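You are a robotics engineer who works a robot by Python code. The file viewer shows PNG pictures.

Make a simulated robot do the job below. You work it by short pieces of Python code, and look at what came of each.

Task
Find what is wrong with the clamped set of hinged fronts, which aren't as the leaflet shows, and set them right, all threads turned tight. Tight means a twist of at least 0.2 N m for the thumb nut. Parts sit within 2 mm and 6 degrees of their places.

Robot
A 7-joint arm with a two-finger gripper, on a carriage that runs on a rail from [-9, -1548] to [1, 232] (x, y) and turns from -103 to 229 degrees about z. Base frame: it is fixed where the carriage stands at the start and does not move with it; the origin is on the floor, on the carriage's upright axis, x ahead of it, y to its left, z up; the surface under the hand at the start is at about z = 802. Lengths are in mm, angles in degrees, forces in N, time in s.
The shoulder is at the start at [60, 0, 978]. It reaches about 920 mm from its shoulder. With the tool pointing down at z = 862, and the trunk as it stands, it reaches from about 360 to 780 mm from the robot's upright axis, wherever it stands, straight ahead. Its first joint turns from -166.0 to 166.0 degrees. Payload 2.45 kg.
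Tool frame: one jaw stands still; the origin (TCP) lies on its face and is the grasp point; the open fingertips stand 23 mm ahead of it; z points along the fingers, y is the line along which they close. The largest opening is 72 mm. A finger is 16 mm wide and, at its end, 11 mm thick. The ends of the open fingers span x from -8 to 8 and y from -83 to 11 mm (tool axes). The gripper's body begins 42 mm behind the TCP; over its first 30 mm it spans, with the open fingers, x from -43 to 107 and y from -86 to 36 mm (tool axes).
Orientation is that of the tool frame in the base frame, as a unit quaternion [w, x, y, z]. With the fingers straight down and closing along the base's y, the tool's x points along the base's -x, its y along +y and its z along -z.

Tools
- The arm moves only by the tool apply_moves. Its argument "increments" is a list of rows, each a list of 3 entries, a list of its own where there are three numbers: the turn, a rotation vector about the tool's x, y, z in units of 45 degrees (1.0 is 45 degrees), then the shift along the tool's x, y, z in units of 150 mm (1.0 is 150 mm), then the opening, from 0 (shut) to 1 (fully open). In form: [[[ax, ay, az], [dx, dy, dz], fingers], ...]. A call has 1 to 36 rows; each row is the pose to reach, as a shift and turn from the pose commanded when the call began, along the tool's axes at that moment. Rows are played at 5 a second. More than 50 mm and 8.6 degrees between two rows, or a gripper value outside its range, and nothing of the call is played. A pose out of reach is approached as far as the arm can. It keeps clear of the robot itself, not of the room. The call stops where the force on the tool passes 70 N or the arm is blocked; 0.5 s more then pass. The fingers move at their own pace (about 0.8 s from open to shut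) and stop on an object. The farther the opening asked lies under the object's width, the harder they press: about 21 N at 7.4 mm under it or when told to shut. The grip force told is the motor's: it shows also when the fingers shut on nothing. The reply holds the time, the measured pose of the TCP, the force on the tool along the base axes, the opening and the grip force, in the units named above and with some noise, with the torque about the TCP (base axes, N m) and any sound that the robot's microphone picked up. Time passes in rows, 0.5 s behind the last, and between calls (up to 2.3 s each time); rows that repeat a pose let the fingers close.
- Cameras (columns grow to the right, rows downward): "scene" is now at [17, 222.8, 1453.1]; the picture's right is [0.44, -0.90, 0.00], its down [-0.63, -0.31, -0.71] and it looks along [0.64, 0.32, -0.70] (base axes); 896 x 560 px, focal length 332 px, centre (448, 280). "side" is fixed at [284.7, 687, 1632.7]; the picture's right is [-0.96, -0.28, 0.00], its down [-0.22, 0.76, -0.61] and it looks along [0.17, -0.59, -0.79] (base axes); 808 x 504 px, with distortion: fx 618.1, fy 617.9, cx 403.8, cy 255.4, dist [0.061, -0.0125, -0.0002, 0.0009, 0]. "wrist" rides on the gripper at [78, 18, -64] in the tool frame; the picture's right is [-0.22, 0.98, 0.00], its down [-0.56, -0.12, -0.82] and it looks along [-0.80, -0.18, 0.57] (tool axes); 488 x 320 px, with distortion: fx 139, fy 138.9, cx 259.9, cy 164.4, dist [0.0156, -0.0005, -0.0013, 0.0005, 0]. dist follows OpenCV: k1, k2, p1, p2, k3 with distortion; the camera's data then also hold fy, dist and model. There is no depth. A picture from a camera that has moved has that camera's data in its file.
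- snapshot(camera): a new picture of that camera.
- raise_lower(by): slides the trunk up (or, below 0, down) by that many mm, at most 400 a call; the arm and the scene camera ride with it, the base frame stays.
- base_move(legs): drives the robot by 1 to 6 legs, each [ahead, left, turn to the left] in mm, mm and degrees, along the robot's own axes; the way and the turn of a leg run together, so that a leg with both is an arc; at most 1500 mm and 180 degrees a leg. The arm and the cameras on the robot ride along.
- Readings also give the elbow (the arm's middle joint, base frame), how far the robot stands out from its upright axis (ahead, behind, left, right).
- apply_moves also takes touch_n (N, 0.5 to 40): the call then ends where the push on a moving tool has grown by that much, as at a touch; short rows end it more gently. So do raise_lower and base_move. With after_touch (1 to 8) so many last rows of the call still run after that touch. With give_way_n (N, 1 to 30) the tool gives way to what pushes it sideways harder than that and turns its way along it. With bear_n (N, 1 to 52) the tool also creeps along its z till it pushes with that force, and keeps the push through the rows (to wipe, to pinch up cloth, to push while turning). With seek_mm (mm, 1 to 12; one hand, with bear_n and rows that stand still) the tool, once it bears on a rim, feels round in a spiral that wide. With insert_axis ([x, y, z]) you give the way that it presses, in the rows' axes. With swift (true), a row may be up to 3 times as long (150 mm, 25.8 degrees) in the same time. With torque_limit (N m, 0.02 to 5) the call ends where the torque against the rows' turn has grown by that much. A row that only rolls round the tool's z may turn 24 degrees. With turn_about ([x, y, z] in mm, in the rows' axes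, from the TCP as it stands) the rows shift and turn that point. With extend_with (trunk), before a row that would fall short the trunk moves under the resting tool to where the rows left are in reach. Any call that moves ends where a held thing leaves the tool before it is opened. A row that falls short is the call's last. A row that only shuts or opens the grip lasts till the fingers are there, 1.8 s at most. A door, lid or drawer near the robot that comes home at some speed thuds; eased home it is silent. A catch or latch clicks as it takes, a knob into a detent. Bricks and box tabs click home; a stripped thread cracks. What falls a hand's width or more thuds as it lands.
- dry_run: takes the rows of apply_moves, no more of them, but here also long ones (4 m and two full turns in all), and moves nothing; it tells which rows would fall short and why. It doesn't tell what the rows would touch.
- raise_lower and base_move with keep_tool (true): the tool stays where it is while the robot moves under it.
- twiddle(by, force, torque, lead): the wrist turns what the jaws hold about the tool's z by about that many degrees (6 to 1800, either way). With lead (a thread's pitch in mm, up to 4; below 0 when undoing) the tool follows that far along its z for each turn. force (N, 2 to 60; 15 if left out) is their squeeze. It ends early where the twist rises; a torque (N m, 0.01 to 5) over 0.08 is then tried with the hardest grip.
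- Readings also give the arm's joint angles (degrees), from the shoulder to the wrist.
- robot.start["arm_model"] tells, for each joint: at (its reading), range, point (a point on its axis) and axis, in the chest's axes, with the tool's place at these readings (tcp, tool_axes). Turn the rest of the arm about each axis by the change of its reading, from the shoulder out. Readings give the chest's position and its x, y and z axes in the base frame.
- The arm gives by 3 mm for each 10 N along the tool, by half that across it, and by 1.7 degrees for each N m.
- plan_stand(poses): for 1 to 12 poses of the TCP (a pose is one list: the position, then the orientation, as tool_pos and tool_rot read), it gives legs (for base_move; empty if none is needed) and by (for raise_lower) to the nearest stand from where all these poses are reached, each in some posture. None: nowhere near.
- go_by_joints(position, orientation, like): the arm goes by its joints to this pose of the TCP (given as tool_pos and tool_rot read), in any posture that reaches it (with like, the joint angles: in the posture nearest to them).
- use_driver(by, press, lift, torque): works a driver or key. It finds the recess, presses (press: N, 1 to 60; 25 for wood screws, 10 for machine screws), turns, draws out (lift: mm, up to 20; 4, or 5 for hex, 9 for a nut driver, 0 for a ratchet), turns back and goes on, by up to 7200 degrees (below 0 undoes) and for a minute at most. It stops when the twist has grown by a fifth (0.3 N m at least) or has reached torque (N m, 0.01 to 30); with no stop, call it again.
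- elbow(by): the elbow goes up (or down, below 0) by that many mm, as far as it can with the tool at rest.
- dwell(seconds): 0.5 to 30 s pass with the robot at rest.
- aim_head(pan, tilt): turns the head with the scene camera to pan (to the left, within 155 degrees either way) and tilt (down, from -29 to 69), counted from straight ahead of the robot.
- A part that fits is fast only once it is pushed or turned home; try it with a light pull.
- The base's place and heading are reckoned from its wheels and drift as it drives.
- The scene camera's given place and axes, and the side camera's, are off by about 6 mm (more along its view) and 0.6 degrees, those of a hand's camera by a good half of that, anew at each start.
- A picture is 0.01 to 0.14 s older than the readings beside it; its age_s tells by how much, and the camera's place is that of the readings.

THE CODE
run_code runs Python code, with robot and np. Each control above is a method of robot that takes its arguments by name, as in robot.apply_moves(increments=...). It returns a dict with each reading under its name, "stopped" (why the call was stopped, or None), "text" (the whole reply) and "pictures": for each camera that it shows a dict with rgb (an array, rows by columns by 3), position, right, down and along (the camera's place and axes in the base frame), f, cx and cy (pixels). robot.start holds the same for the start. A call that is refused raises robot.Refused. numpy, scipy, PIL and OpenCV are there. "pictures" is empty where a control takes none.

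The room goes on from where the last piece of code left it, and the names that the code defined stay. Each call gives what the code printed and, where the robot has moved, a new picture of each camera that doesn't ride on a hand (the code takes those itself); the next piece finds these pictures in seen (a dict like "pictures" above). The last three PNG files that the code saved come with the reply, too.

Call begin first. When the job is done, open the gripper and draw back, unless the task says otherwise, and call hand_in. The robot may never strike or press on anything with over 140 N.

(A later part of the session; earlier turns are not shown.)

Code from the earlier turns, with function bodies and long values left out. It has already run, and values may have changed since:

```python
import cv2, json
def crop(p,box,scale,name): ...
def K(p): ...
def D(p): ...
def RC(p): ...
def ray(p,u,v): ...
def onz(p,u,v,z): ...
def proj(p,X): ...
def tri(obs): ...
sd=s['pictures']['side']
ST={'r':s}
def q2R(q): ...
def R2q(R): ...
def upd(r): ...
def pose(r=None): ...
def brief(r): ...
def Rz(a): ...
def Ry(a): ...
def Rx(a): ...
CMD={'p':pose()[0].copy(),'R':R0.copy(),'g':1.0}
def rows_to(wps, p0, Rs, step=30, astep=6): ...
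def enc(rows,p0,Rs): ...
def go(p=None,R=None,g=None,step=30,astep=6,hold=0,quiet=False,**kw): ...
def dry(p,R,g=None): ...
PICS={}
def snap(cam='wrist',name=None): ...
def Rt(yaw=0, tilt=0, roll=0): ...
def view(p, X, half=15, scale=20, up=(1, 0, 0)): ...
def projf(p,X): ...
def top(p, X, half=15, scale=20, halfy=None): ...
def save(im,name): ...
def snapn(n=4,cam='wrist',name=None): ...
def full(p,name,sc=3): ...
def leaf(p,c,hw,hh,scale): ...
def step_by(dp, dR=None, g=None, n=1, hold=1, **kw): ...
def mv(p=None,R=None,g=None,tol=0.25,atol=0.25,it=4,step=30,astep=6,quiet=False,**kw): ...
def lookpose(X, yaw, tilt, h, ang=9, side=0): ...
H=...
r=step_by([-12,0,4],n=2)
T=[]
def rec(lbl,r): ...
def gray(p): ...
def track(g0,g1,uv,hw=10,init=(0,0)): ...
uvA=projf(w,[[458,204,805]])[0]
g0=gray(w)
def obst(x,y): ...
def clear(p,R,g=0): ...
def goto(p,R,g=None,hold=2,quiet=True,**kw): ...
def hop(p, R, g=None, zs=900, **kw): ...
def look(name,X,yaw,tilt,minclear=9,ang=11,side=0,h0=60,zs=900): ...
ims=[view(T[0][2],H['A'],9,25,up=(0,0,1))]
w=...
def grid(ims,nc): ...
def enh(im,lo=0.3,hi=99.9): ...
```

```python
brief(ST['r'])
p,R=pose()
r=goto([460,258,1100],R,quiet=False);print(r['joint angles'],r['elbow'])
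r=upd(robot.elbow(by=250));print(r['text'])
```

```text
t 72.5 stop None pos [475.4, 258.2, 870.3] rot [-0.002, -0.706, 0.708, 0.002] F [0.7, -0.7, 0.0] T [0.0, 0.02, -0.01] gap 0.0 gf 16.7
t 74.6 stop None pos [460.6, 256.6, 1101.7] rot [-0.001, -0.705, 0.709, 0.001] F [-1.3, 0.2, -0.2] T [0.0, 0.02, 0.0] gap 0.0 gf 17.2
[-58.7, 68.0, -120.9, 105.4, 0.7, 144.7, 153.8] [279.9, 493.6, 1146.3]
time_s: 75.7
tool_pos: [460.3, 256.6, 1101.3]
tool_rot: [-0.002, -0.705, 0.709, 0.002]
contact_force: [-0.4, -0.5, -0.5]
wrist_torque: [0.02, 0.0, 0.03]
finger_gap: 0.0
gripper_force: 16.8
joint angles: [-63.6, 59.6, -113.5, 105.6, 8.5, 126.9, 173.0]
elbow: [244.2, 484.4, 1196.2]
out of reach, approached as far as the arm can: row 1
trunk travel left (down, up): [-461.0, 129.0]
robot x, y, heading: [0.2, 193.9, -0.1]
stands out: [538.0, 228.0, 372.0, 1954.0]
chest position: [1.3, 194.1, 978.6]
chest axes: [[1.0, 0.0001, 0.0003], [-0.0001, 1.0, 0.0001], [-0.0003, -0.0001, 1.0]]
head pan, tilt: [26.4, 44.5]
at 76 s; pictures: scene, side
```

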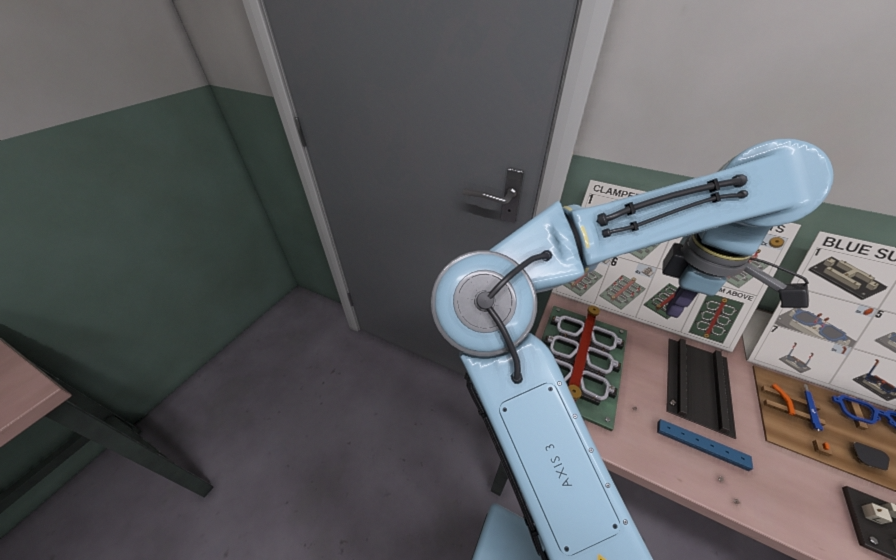

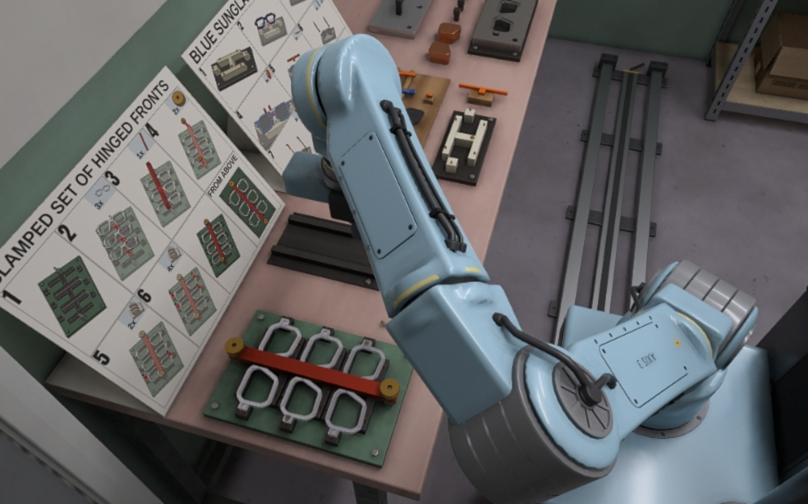

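```python
r=upd(robot.go_by_joints(position=[480,200,1100],orientation=[0,0,1,0],like=[0,10,0,108,-20,70,0]));print(r['text'])
def yaw_of(R):
    # heading of the tool's y axis, 0 for R0
    y=R[:,1];return np.degrees(np.arctan2(-y[0],y[1]))
def hop(p,R,g=None,zs=900,**kw):
    p0,Rs=pose();p=np.array(p,float);z=max(zs,p0[2],p[2]);g=CMD['g'] if g is None else g
    CMD['p'],CMD['R']=p0,Rs
    wps=[([p0[0],p0[1],z],Rs,CMD['g'])]
    a,b=yaw_of(Rs),yaw_of(R)
    if abs(a-b)>120: wps.append(([(p0[0]+p[0])/2,(p0[1]+p[1])/2,z],Rt((a+b)/2,0),g))
    rows=rows_to(wps+[([p[0],p[1],z],R,g),(p,R,g)],p0,Rs,28,7)+[(p,R,g)]*2
    while rows:
        ch,rows=rows[:36],rows[36:]
        r=upd(robot.apply_moves(increments=enc(ch,CMD['p'],CMD['R']),**kw));CMD['g']=g
        if r['stopped']: brief(r);CMD['p'],CMD['R']=pose();return r
        CMD['p'],CMD['R']=ch[-1][0].copy(),ch[-1][1].copy()
    if r['elbow'][2]<1150: print('LOW ELBOW',r['elbow']);raise Exception('elbow')
    return r
full(PICS['A2'],'a.png');full(PICS['A3'],'b.png');full(PICS['A5'],'c.png')
```

```text
time_s: 82.1
tool_pos: [479.7, 200.1, 1099.5]
tool_rot: [-0.001, 0.0, 1.0, 0.001]
contact_force: [-0.1, 0.1, -0.1]
wrist_torque: [-0.03, 0.02, -0.02]
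finger_gap: 0.0
gripper_force: 16.5
joint angles: [10.7, 9.8, 13.2, 103.4, -24.8, 79.2, -19.2]
elbow: [165.7, 180.3, 1371.5]
trunk travel left (down, up): [-461.0, 129.0]
robot x, y, heading: [0.2, 194.0, -0.1]
stands out: [535.0, 228.0, 255.0, 1954.0]
chest position: [1.5, 194.2, 978.9]
chest axes: [[1.0, 0.0001, 0.0], [-0.0001, 1.0, 0.0], [0.0, 0.0, 1.0]]
head pan, tilt: [26.4, 44.5]
at 82 s; pictures: scene, side, a.png, b.png, c.png
```

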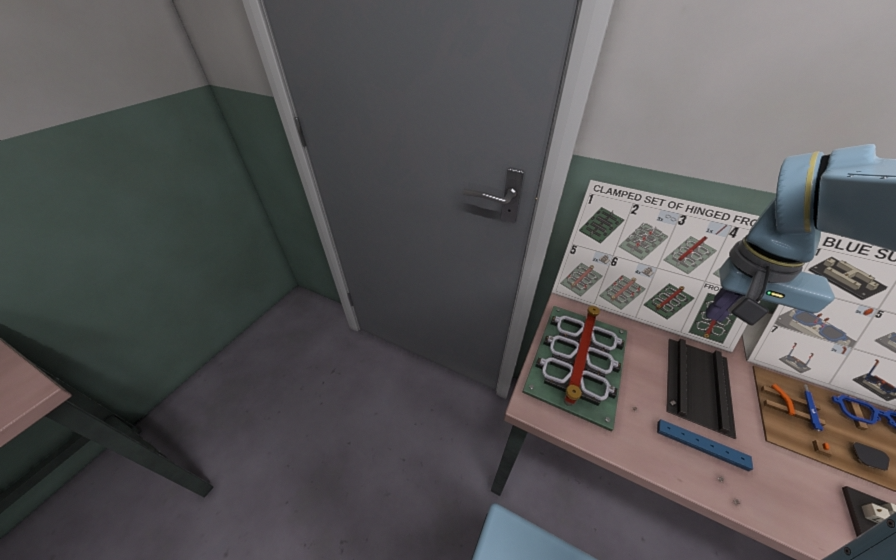

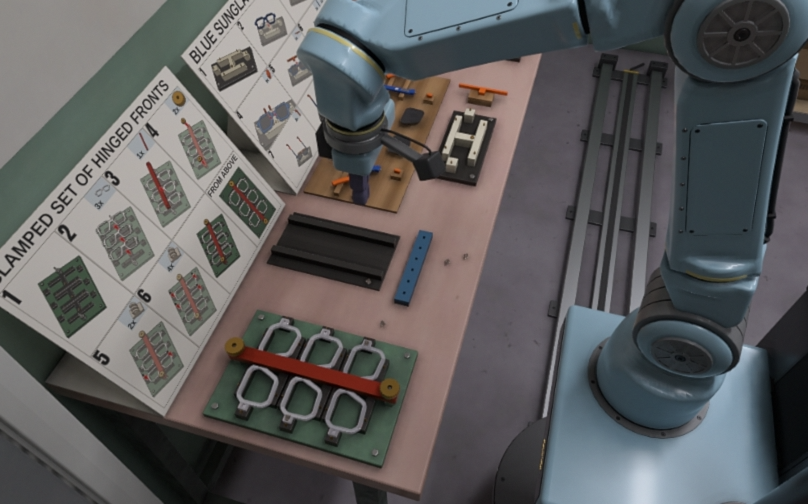

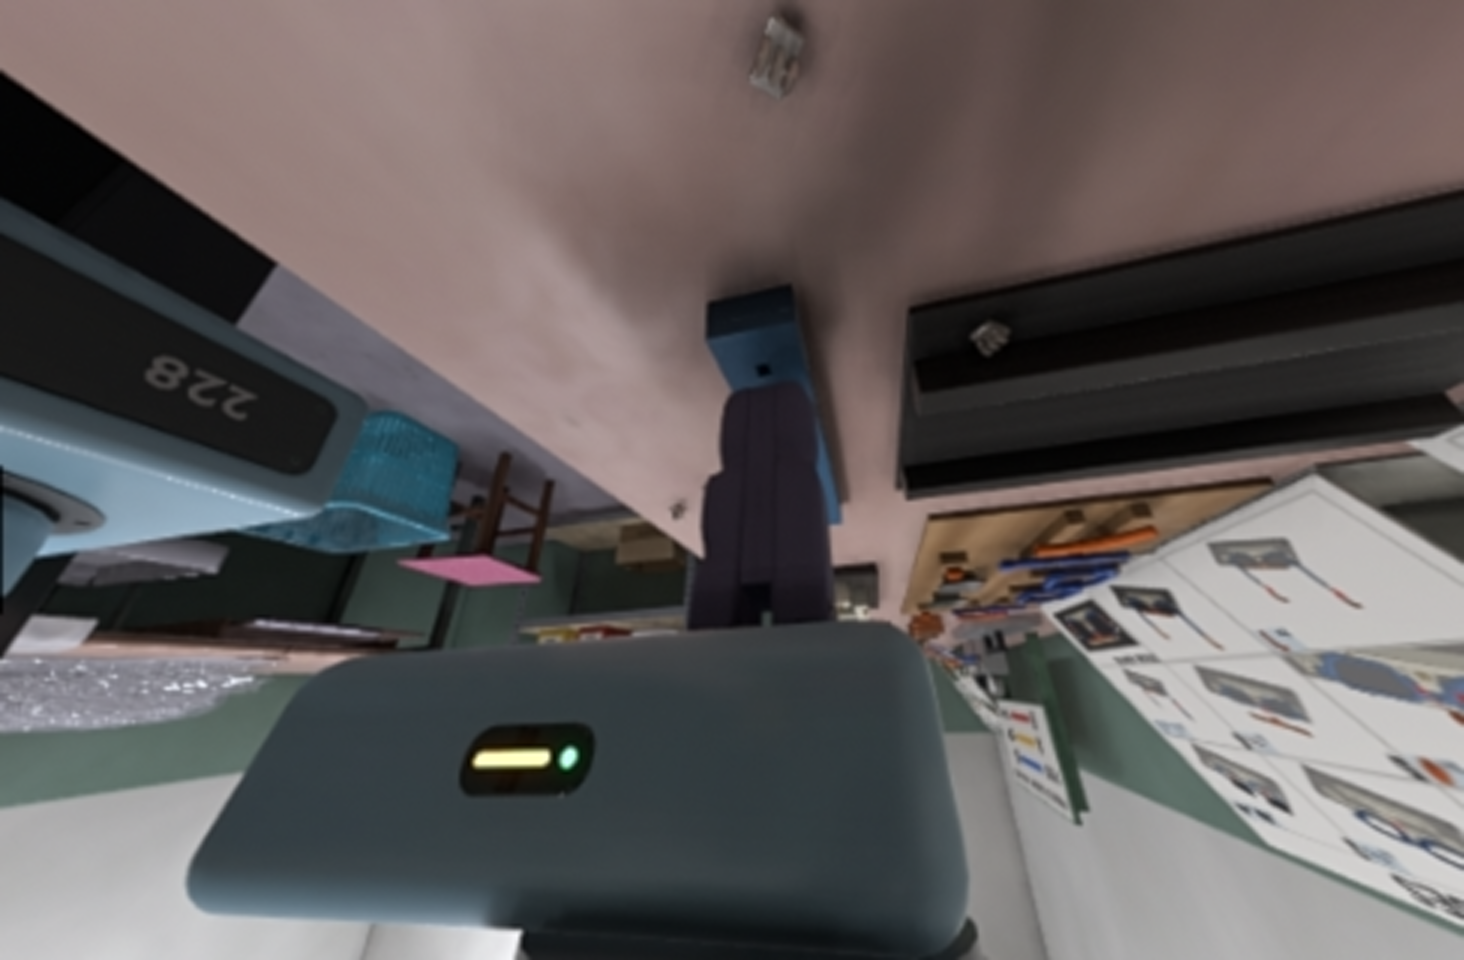

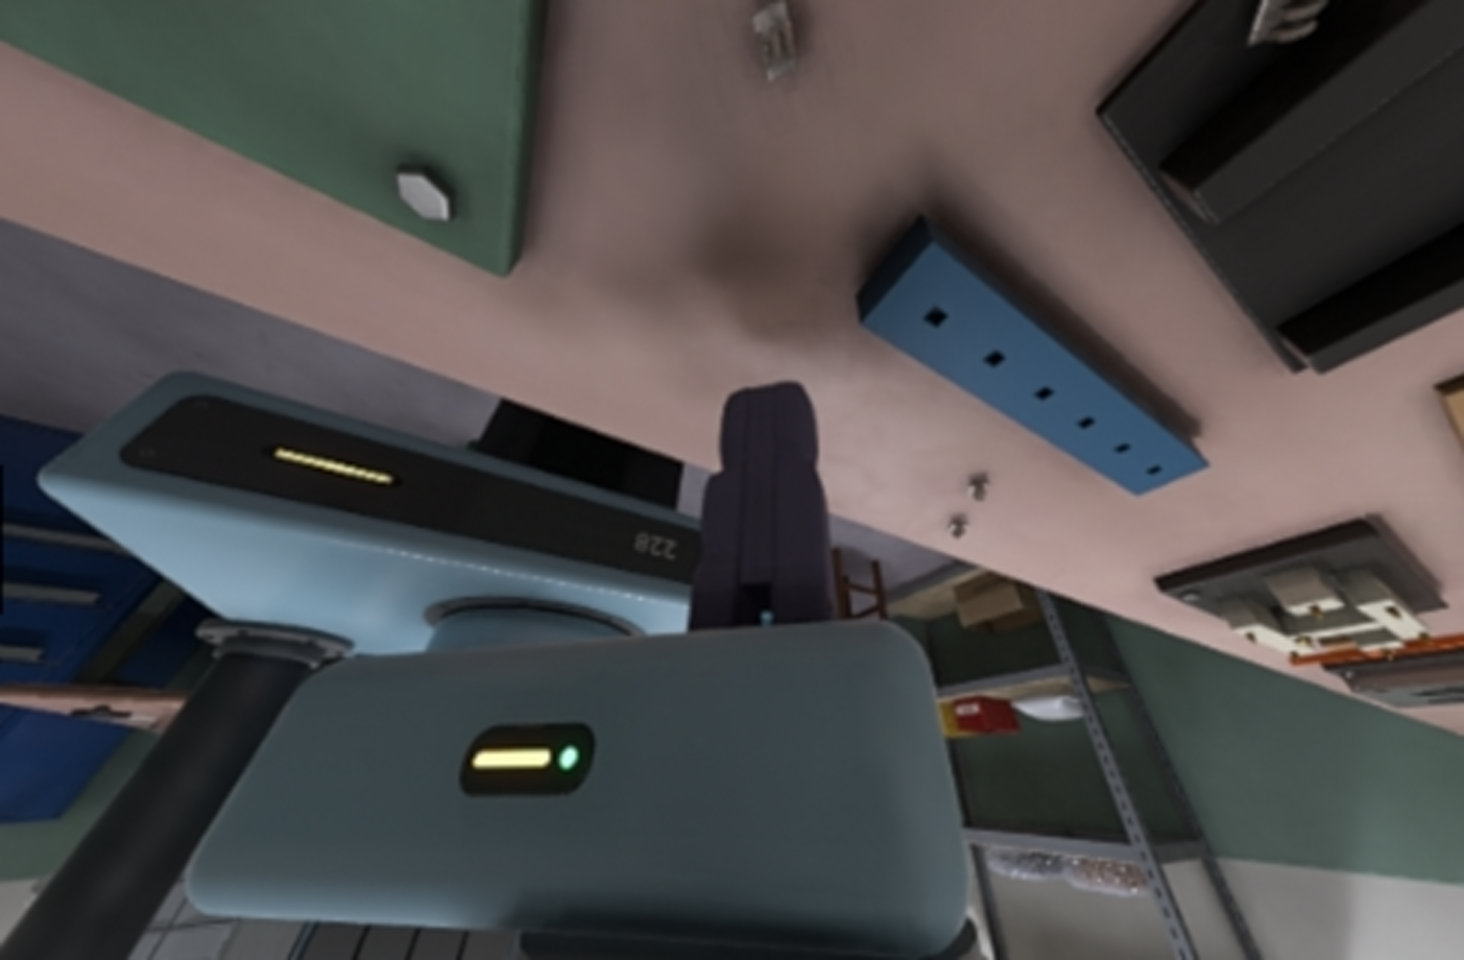

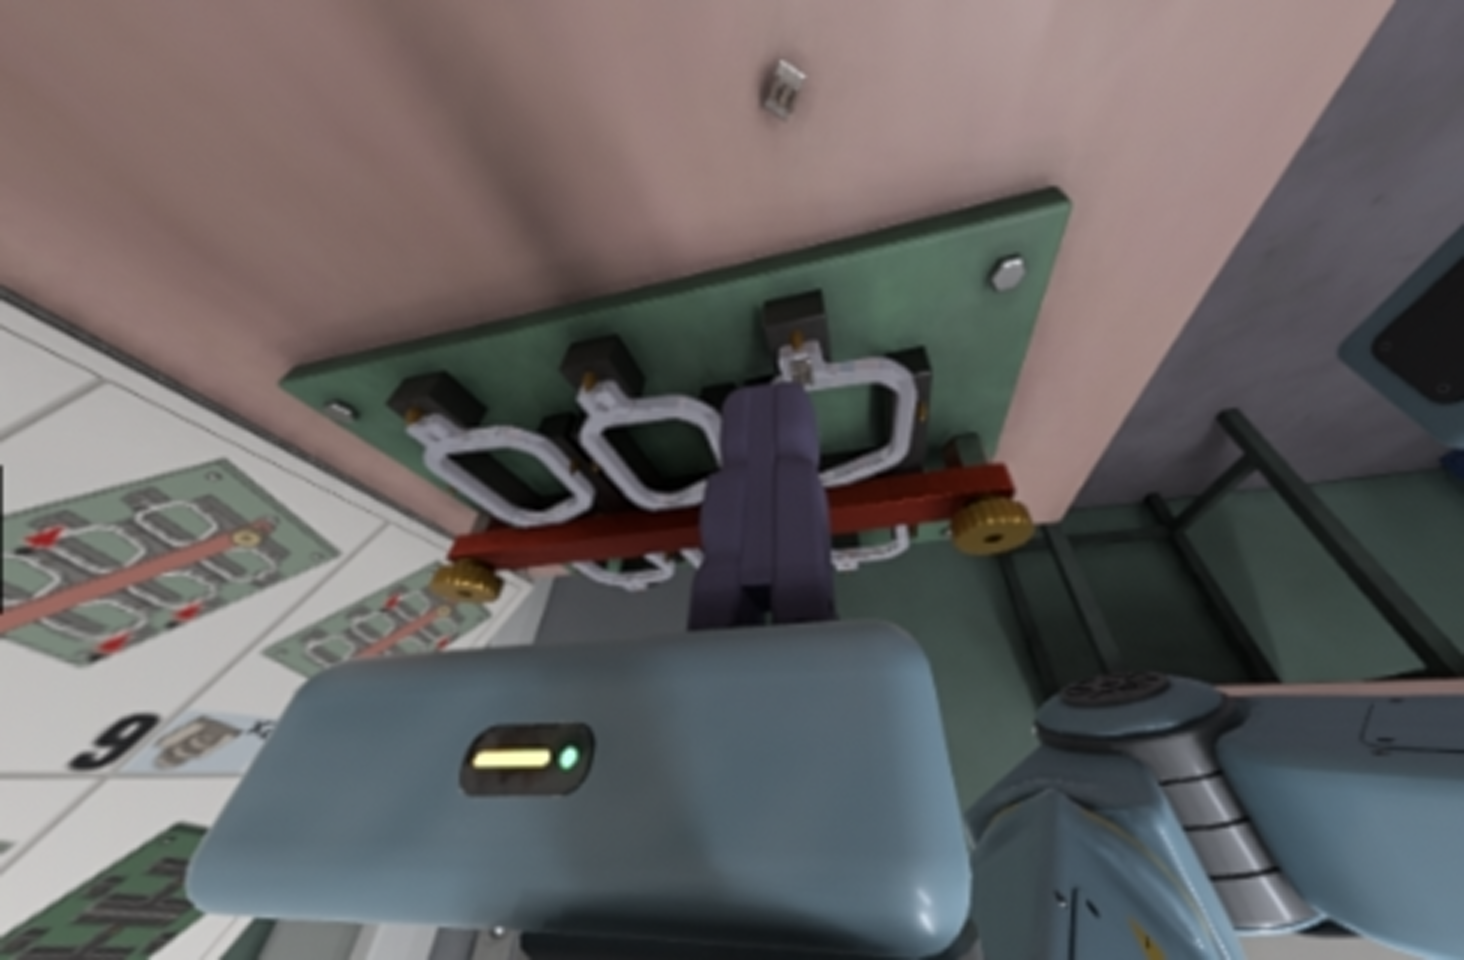

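```python
CMD['p'],CMD['R']=pose()
print(tri([(PICS['A3'],978/3,487/3),(sd,446,262)]),tri([(PICS['A3'],958/3,526/3),(sd,465,256)]))
mid=(H['C']+H['D'])/2
names=[]
for nm,yaw,tilt,ang in [('C0',0,0,22),('C1',-45,10,22),('C2',-90,15,22),('C3',-140,15,22)]:
    w=look(nm,mid,yaw,tilt,ang=ang,zs=890);names.append(nm)
save(grid([enh(view(PICS[n],H[k],12,15,up=(0,0,1))) for k in 'CD' for n in names],4),'a.png')
full(PICS['C2'],'b.png')
```

```text
(array([392.531,  66.33 , 805.803]), [0.1, 0.1]) (array([364.887,  44.3  , 804.88 ]), [0.06, 0.06])
C0 h 110.0 [411.2, 30.1, 852.3] j [27.3, 28.3, 2.5, 129.1, -9.4, 26.3, -29.1] elbow [264.5, 90.9, 1318.7]
C1 h 98.0 [383.3, 18.0, 854.2] j [18.7, 25.0, -10.1, 138.4, 6.1, 8.2, 7.2] elbow [253.8, 121.2, 1332.4]
C2 h 76.0 [355.5, 12.2, 836.8] j [-0.9, 30.7, -30.9, 140.7, 17.9, 7.2, 43.5] elbow [297.9, 180.6, 1309.0]
C3 h 74.0 [338.6, 38.6, 838.7] j [-18.6, 38.5, -50.6, 138.3, 28.5, 30.1, 71.5] elbow [326.2, 249.8, 1279.7]
at 95 s; pictures: scene, side, a.png, b.png
```

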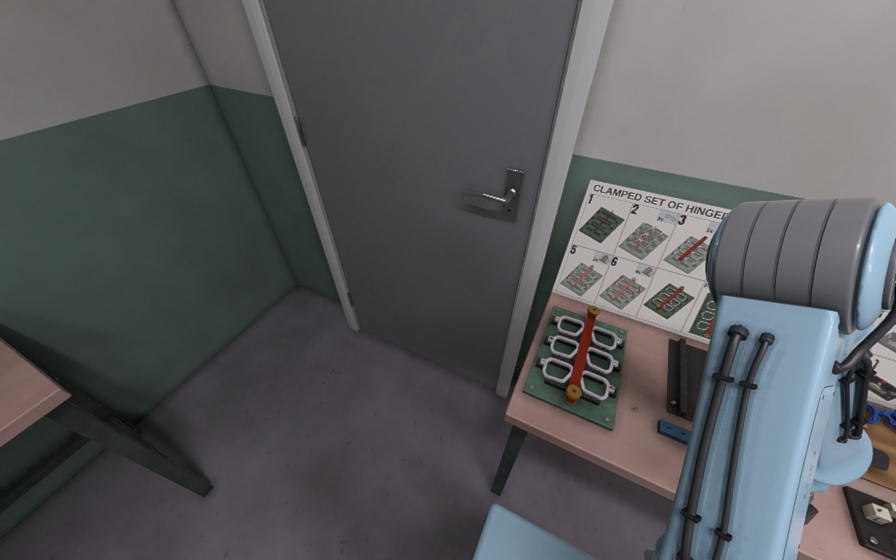

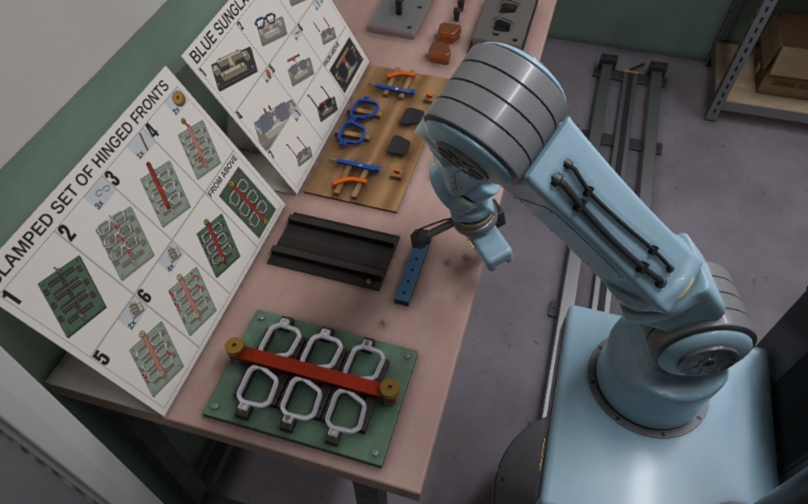

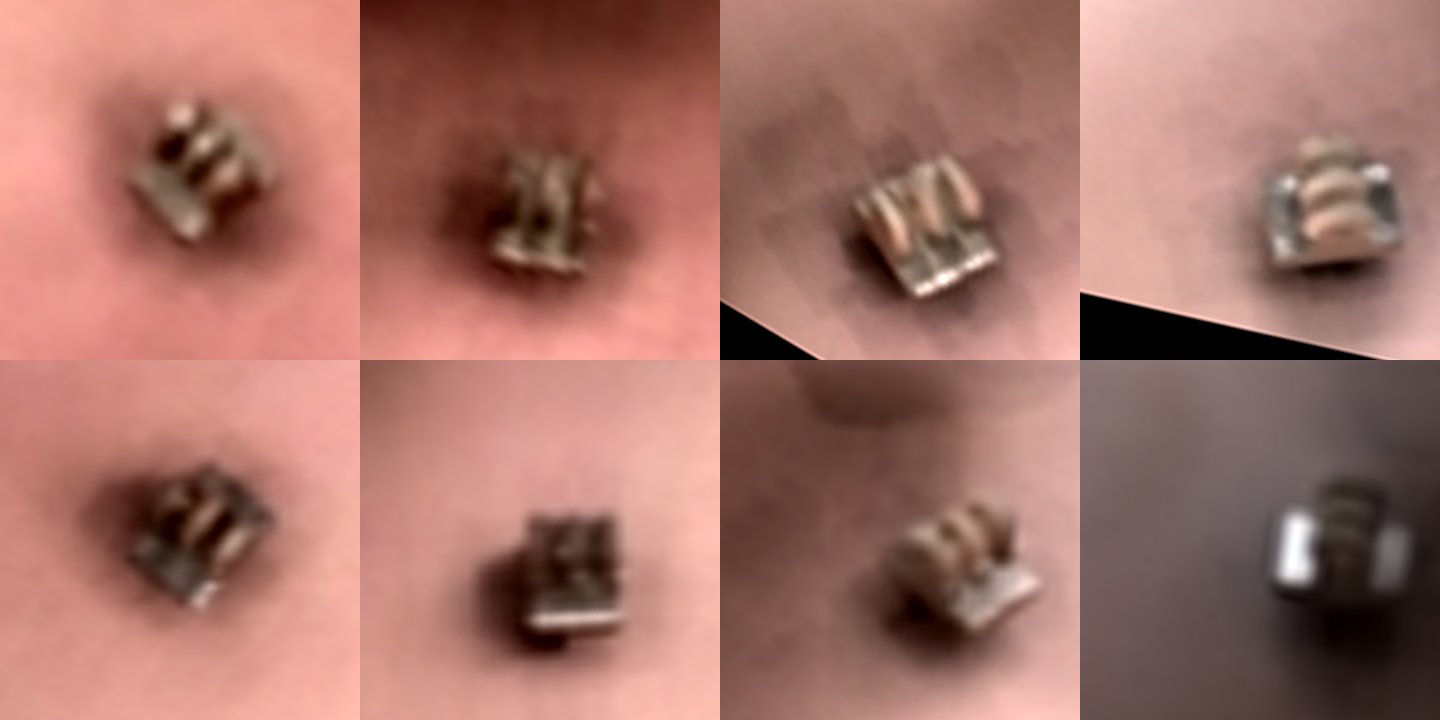

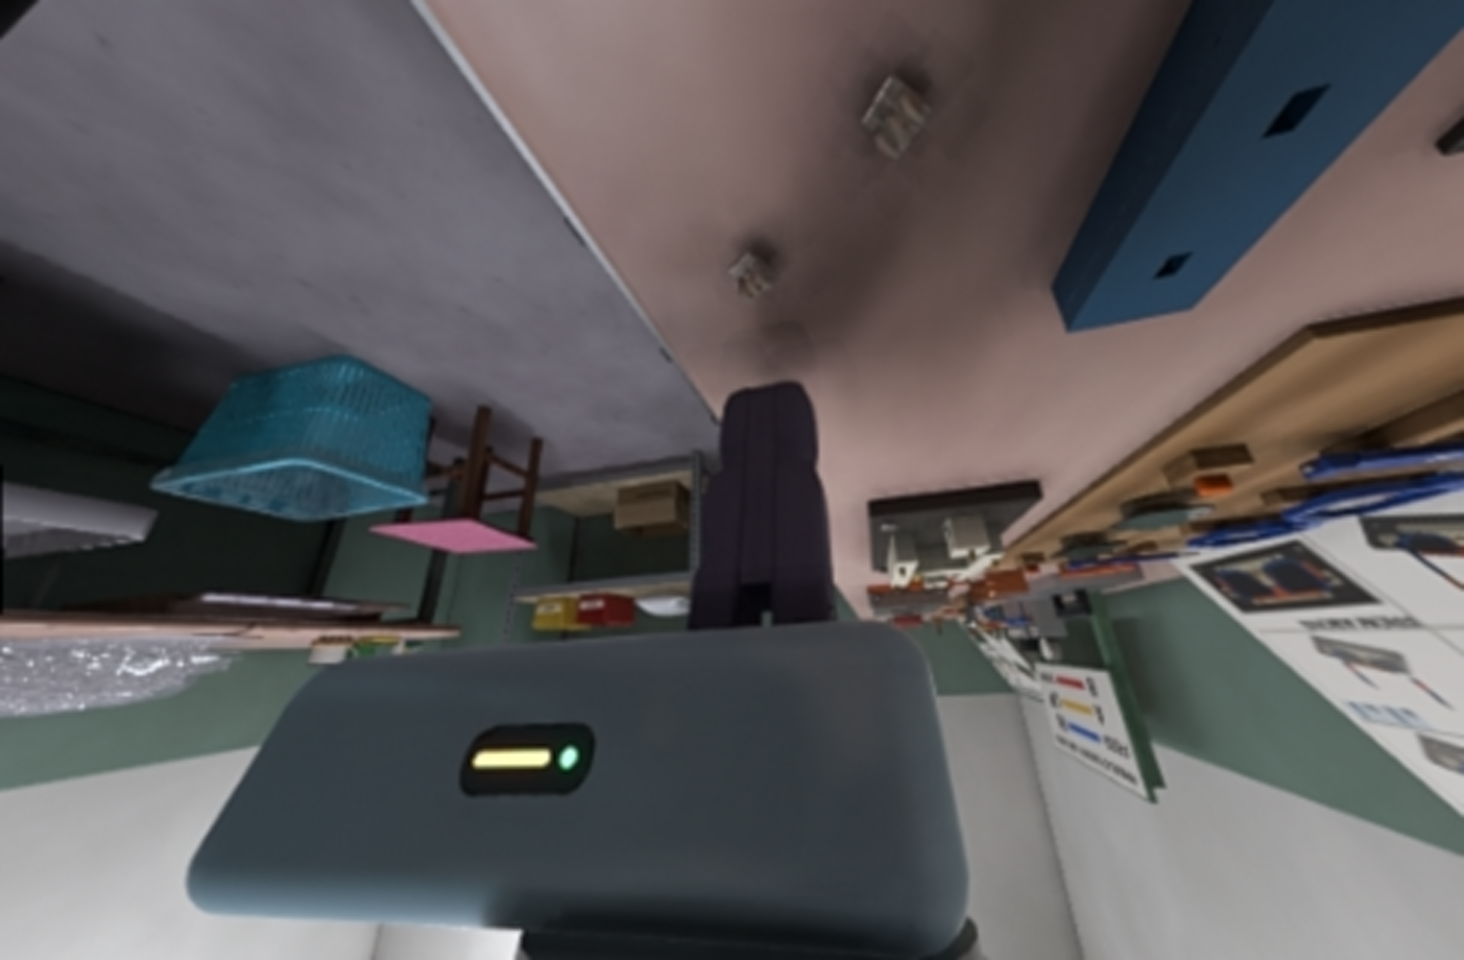

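```python
names=[]
r=hop([450,100,900],Rt(-90,0),zs=900)
for nm,X,yaw,tilt,ang in [('B0',H['B'],-135,10,14),('B1',H['B'],-90,15,11),('B2',H['B'],-45,15,11),('B3',H['B'],0,15,11),('B4',H['B'],45,15,11),('B5',H['B'],90,15,11),('B6',H['B'],135,0,14)]:
    w=look(nm,X,yaw,tilt,ang=ang,zs=880);names.append(nm)
save(grid([enh(view(PICS[n],H['B'],12,15,up=(0,0,1))) for n in names],4),'a.png')
for nm,X,yaw,tilt,ang in [('R0',[440,120,815],135,0,20),('R1',[440,100,815],90,0,20),('R2',[440,100,815],45,0,20),('R3',[440,100,815],0,0,20),('R4',[440,100,815],-45,0,20),('R5',[445,120,815],-90,0,20)]:
    w=look(nm,X,yaw,tilt,ang=ang,zs=860);names.append(nm)
save(grid([cv2.resize(PICS[n]['rgb'],None,fx=1,fy=1) for n in names[:3]+names[4:]],3),'b.png')
```

```text
B0 h 94.0 [456.6, 110.6, 852.1] j [-28.3, 41.9, -49.4, 122.1, 24.3, 45.6, 78.4] elbow [328.5, 308.5, 1265.7]
B1 h 90.0 [488.8, 82.4, 857.0] j [-21.6, 38.7, -40.2, 120.4, 12.8, 30.7, 53.1] elbow [329.4, 273.3, 1277.5]
B2 h 90.0 [525.8, 85.3, 854.8] j [-5.2, 34.1, -19.7, 119.5, 5.1, 18.1, 21.0] elbow [316.9, 206.7, 1295.0]
B3 h 90.0 [553.0, 114.9, 855.9] j [13.3, 34.0, 4.3, 116.2, -4.7, 17.5, -13.9] elbow [314.2, 139.9, 1292.5]
B4 h 90.0 [550.5, 150.9, 856.1] j [29.8, 37.7, 27.1, 114.1, -16.5, 26.5, -52.3] elbow [310.3, 70.9, 1278.2]
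B5 h 70.0 [521.8, 188.4, 837.6] j [34.9, 43.6, 39.2, 114.6, -30.6, 36.9, -85.4] elbow [318.4, 42.3, 1250.2]
B6 h 92.0 [481.7, 182.8, 837.7] j [29.9, 38.6, 37.2, 122.7, -54.1, 38.3, -104.7] elbow [311.3, 73.4, 1278.0]
R0 h 100.0 [422.8, 164.5, 848.2] j [35.3, 32.2, 38.1, 133.3, -53.0, 32.0, -103.8] elbow [271.1, 72.9, 1308.3]
R1 h 100.0 [454.2, 140.1, 852.6] j [30.7, 32.1, 28.8, 126.9, -41.0, 32.7, -74.6] elbow [280.3, 86.2, 1302.4]
R2 h 104.0 [484.2, 116.4, 856.0] j [26.0, 32.9, 20.1, 120.7, -30.5, 34.5, -44.1] elbow [291.8, 97.3, 1298.5]
R3 h 104.0 [478.1, 81.6, 855.0] j [21.8, 32.0, 8.6, 120.2, -17.9, 33.1, -14.7] elbow [290.4, 105.7, 1305.4]
R4 h 102.0 [457.2, 58.7, 850.8] j [16.6, 30.9, -3.1, 123.1, -3.8, 30.0, 14.8] elbow [292.8, 123.2, 1311.6]
R5 h 100.0 [425.5, 77.3, 852.9] j [5.0, 29.0, -15.3, 129.5, 11.3, 27.2, 47.9] elbow [289.5, 164.5, 1314.4]
at 128 s; pictures: scene, side, a.png, b.png
```

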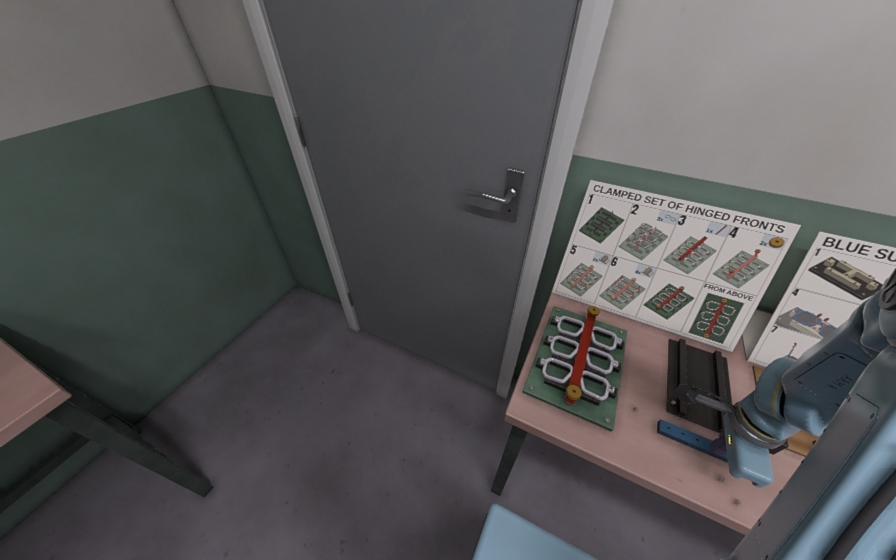

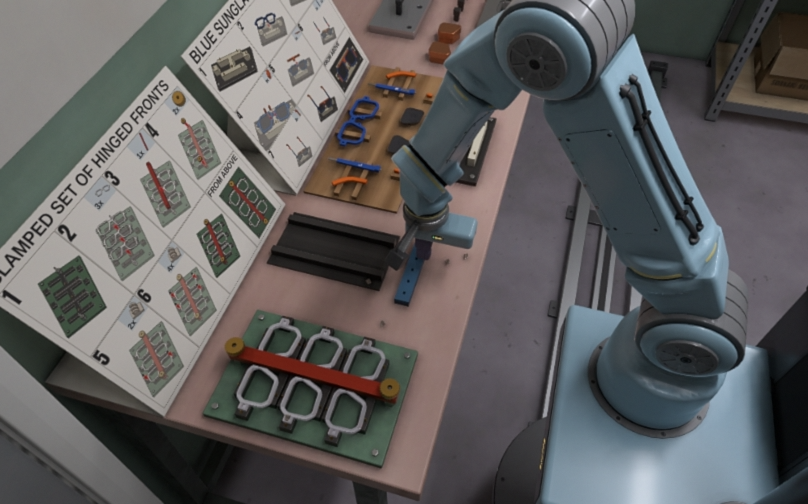

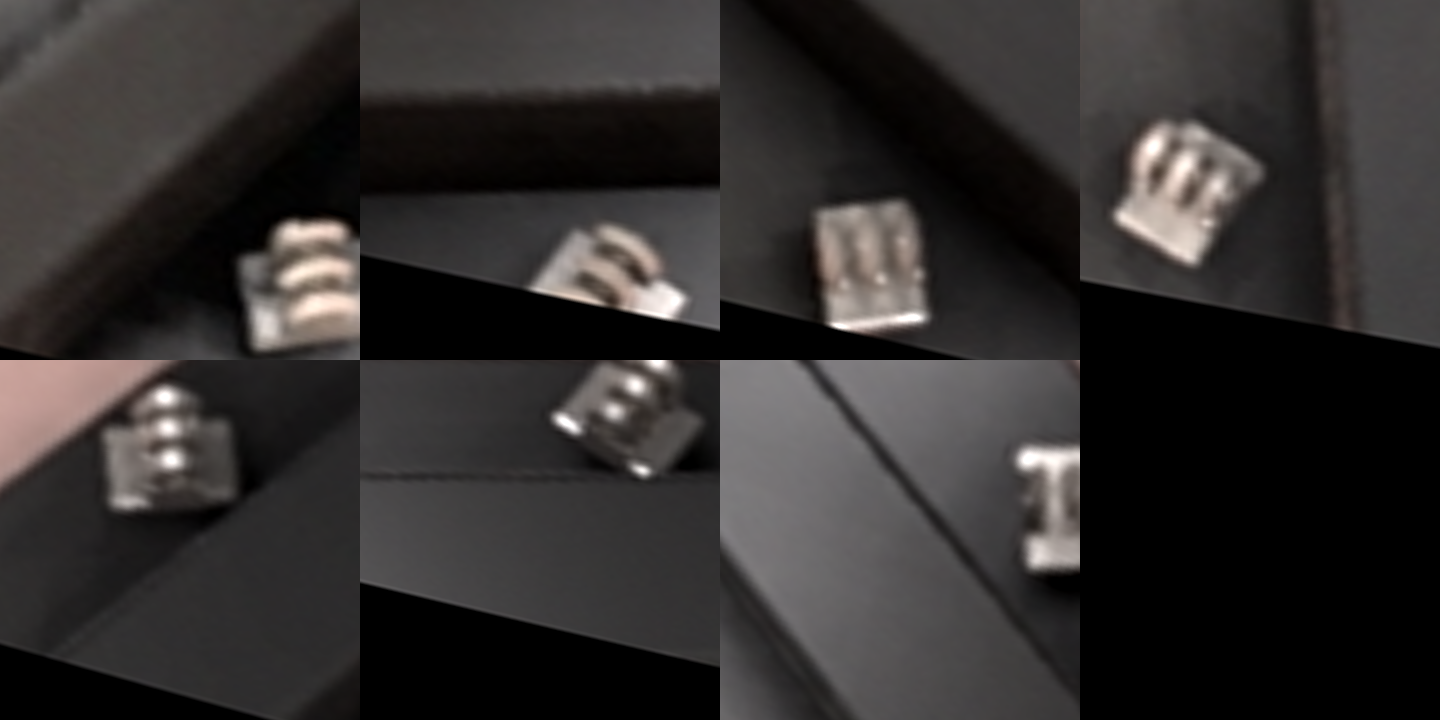

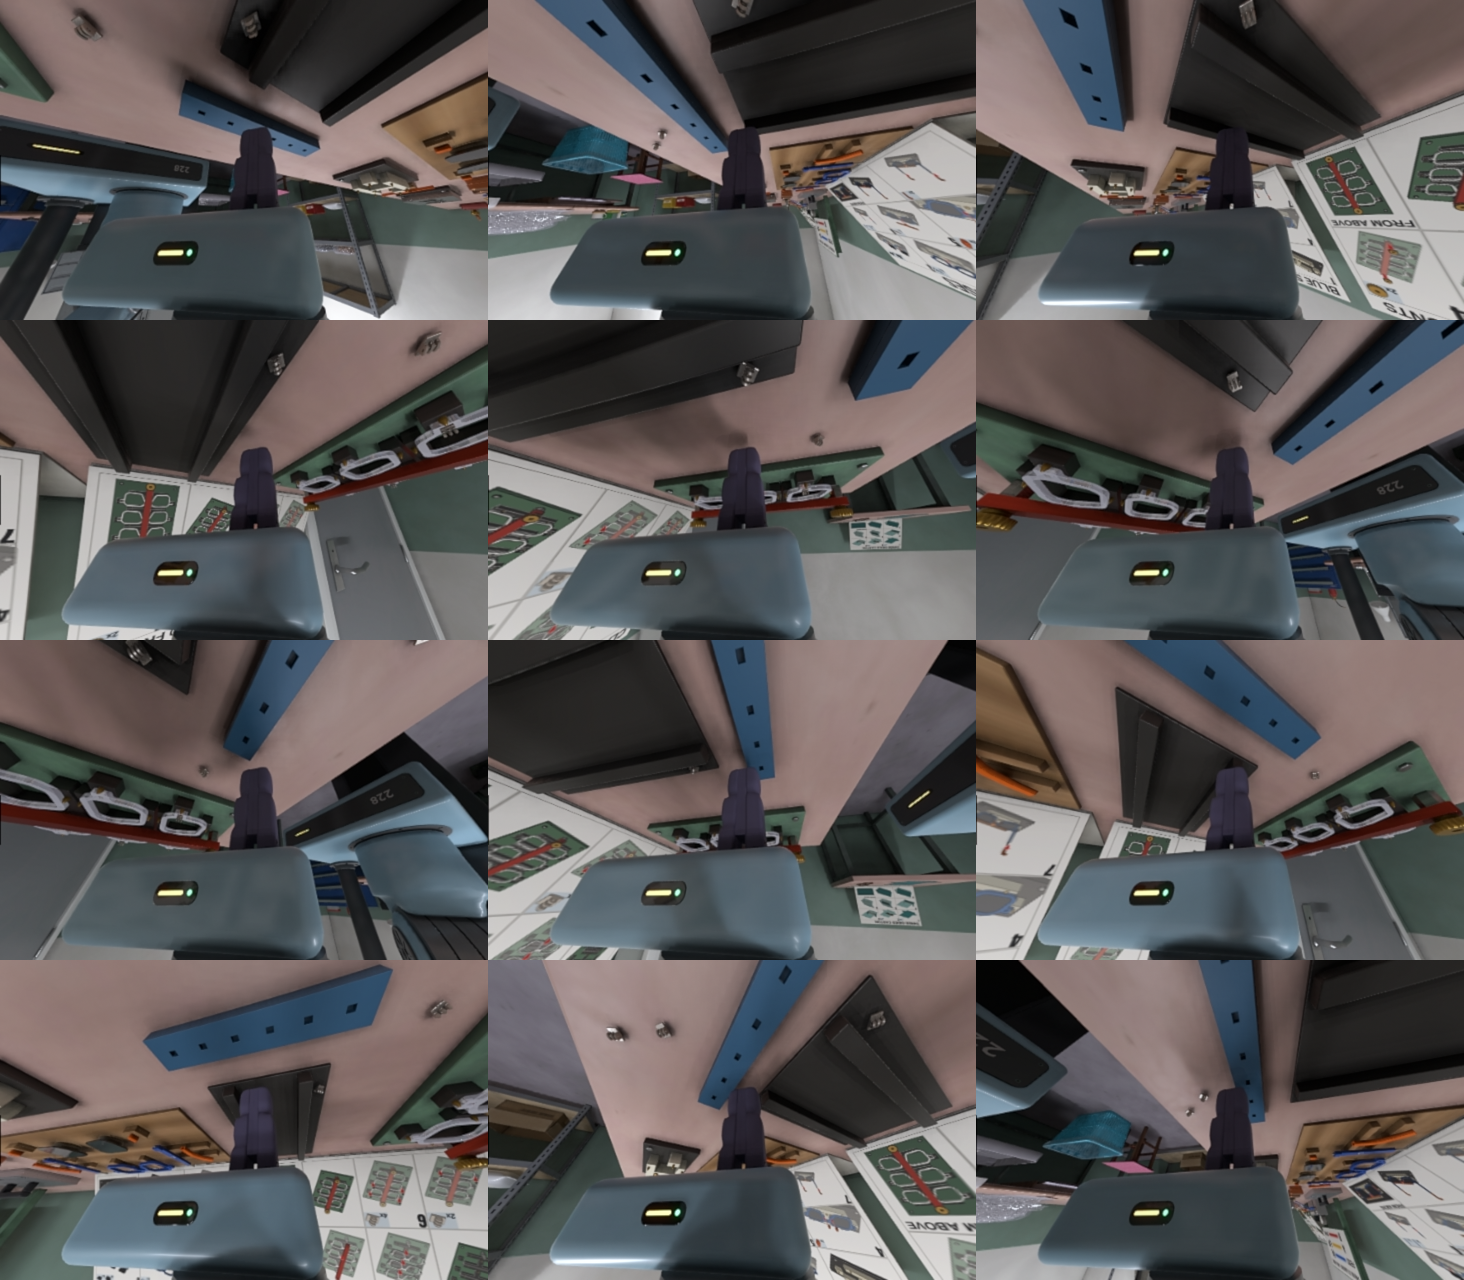

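```python
LUG={'NR':np.array([464,262,829.]),'MR':np.array([530,262,829.]),'FR':np.array([596,262,829.]),'NL':np.array([464,404,829.]),'ML':np.array([530,404,829.]),'FL':np.array([596,404,829.])}
for k in ['NR','MR','FR']: look('L'+k+'a',LUG[k],-90,10,ang=12,zs=900)
for k in ['FL','ML','NL']: look('L'+k+'a',LUG[k],-90,10,ang=12,zs=900)
for k in ['NL','ML','FL']: look('L'+k+'b',LUG[k],90,10,ang=12,zs=900)
for k in ['FR','MR','NR']: look('L'+k+'b',LUG[k],90,10,ang=12,zs=900)
save(grid([top(PICS['L'+k+s_],LUG[k],14,12) for s_ in 'ab' for k in ['NR','MR','FR','NL','ML','FL']],4)*1.4,'a.png')
```

```text
LNRa h 70.0 [447.4, 203.6, 846.8] j [-25.5, 31.6, -24.2, 128.7, -0.2, 26.7, 81.8] elbow [288.9, 284.5, 1306.3]
LMRa h 70.0 [511.6, 204.1, 848.9] j [-23.4, 36.8, -24.2, 116.0, -1.0, 35.4, 77.4] elbow [313.7, 288.5, 1280.5]
LFRa h 70.0 [578.1, 203.1, 851.3] j [-20.0, 42.1, -22.6, 102.5, -3.3, 44.3, 74.8] elbow [345.4, 283.3, 1254.9]
LFLa h 118.0 [579.7, 362.7, 898.1] j [-36.6, 42.0, -24.3, 92.2, -7.8, 60.9, 85.6] elbow [309.0, 357.8, 1255.4]
LMLa h 118.0 [509.6, 363.4, 896.2] j [-42.8, 35.5, -26.0, 106.6, -6.4, 52.3, 91.3] elbow [265.4, 360.9, 1289.6]
LNLa h 118.0 [444.6, 362.1, 899.6] j [-49.0, 29.4, -27.7, 118.6, -5.6, 45.5, 97.4] elbow [225.0, 352.1, 1314.5]
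LNLb h 70.0 [485.4, 465.6, 849.7] j [-7.0, 41.5, 31.5, 109.2, -33.0, 35.4, -48.0] elbow [348.4, 248.9, 1260.8]
LMLb h 70.0 [545.6, 464.7, 848.5] j [-5.5, 46.7, 31.6, 97.8, -34.4, 43.5, -55.8] elbow [376.6, 244.1, 1235.4]
LFLb h 70.0 [617.1, 462.3, 850.6] j [-5.3, 53.7, 31.5, 81.0, -36.0, 55.3, -66.2] elbow [406.7, 247.7, 1192.6]
LFRb h 118.0 [611.3, 301.6, 896.6] j [13.8, 44.4, 34.2, 92.3, -33.2, 55.9, -81.0] elbow [363.4, 138.4, 1247.5]
LMRb h 118.0 [549.2, 301.3, 897.2] j [16.8, 38.3, 36.8, 106.2, -31.5, 47.6, -74.4] elbow [328.6, 138.0, 1279.4]
LNRb h 118.0 [482.9, 304.2, 897.0] j [19.6, 32.1, 39.1, 119.6, -27.7, 38.4, -70.5] elbow [297.2, 134.7, 1305.1]
at 155 s; pictures: scene, side, a.png
```

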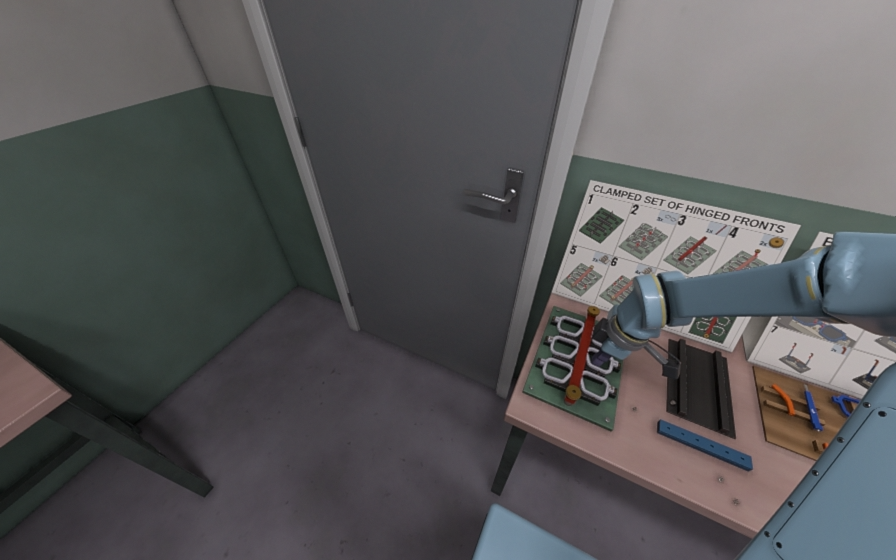

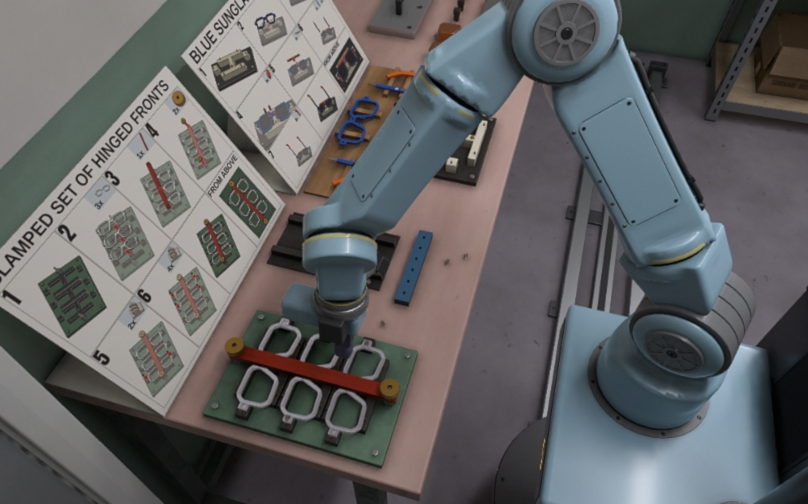

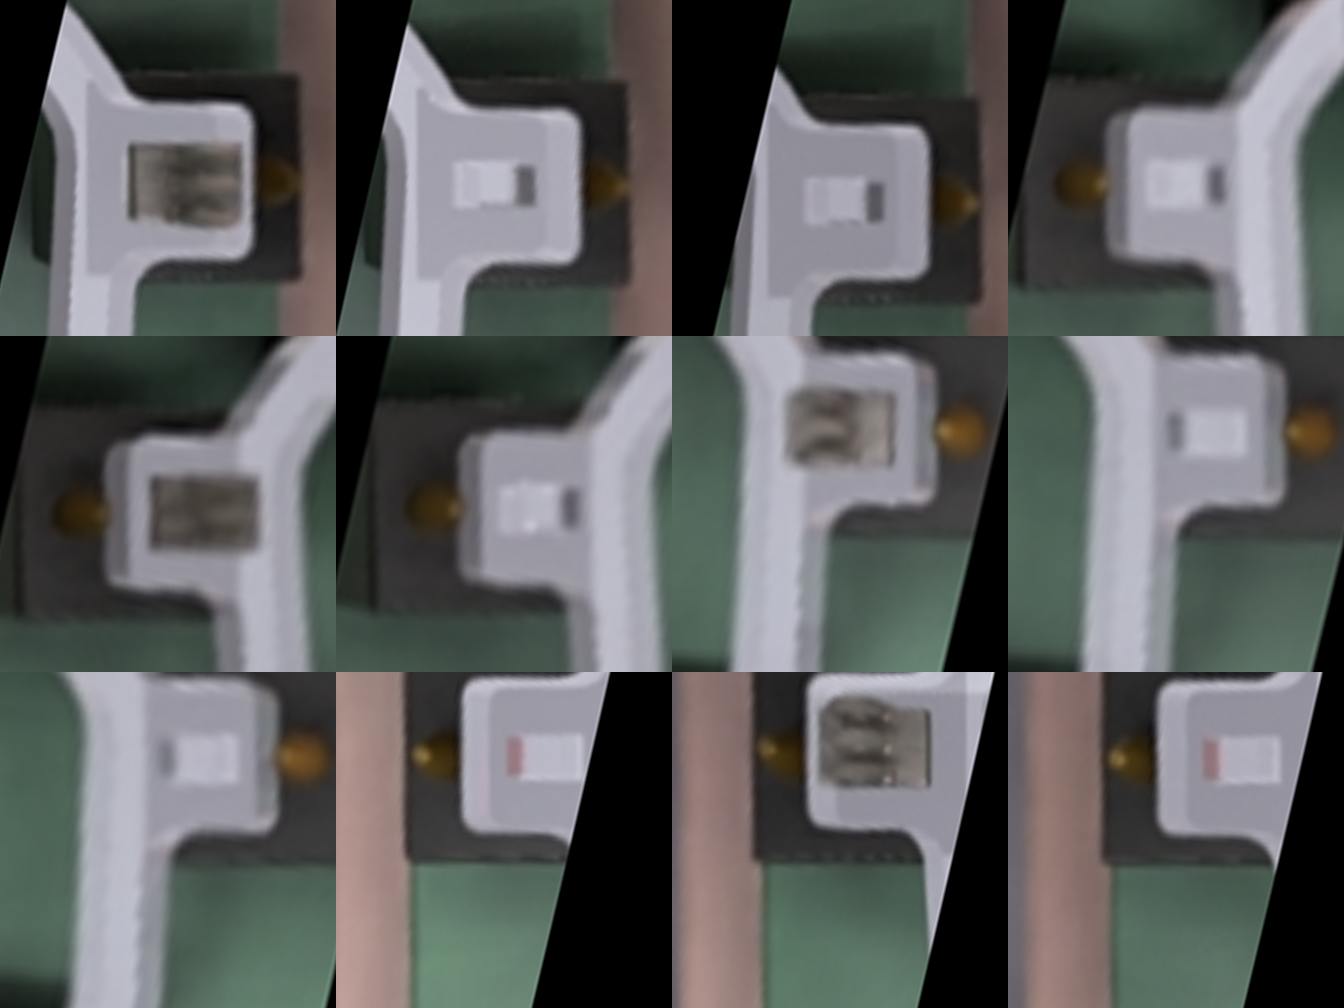

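```python
from scipy import ndimage as ndi
from scipy.optimize import least_squares
for i,t in enumerate([T[0],T[8],T[15],T[20]]): PICS['T%d'%i]=t[2]
w=PICS['R3']
save(np.hstack([top(PICS[n],[443,92,815],25,8,90)*1.5 for n in['R3']]+[]),'a.png')
hs=[onz(w,u,v-960,815) for u,v in[(351,1008),(308,1019),(270,1029),(235,1038),(203,1046),(174,1053)]];print(np.array(hs))
print(tri([(PICS['R3'],351,48),(PICS['A3'],935/3,317/3),(PICS['T0'],316/3,116/3),(PICS['j3'],297/3,68/3)]))
# mask of the gripper in the wrist picture
allp=np.array([gray(p) for n,p in PICS.items() if p['gap']<1]);
GM=np.zeros((320,488),np.uint8)
cv2.fillPoly(GM,[np.array([(238,124),(272,124),(282,204),(310,204),(328,320),(58,320),(58,285),(100,218),(226,208)],np.int32)],1)
GM[:,:2]=1
full({'rgb':w['rgb']*(1-0.5*GM[...,None])},'b.png',2)
```

```text
[[441.12  146.31  815.   ]
 [440.948 121.734 815.   ]
 [441.07   97.527 815.   ]
 [441.195  72.885 815.   ]
 [441.29   48.241 815.   ]
 [441.315  24.087 815.   ]]
(array([440.502, 146.963, 815.409]), [0.94, 4.96, 1.85, 2.65])
at 155 s; pictures: a.png, b.png
```

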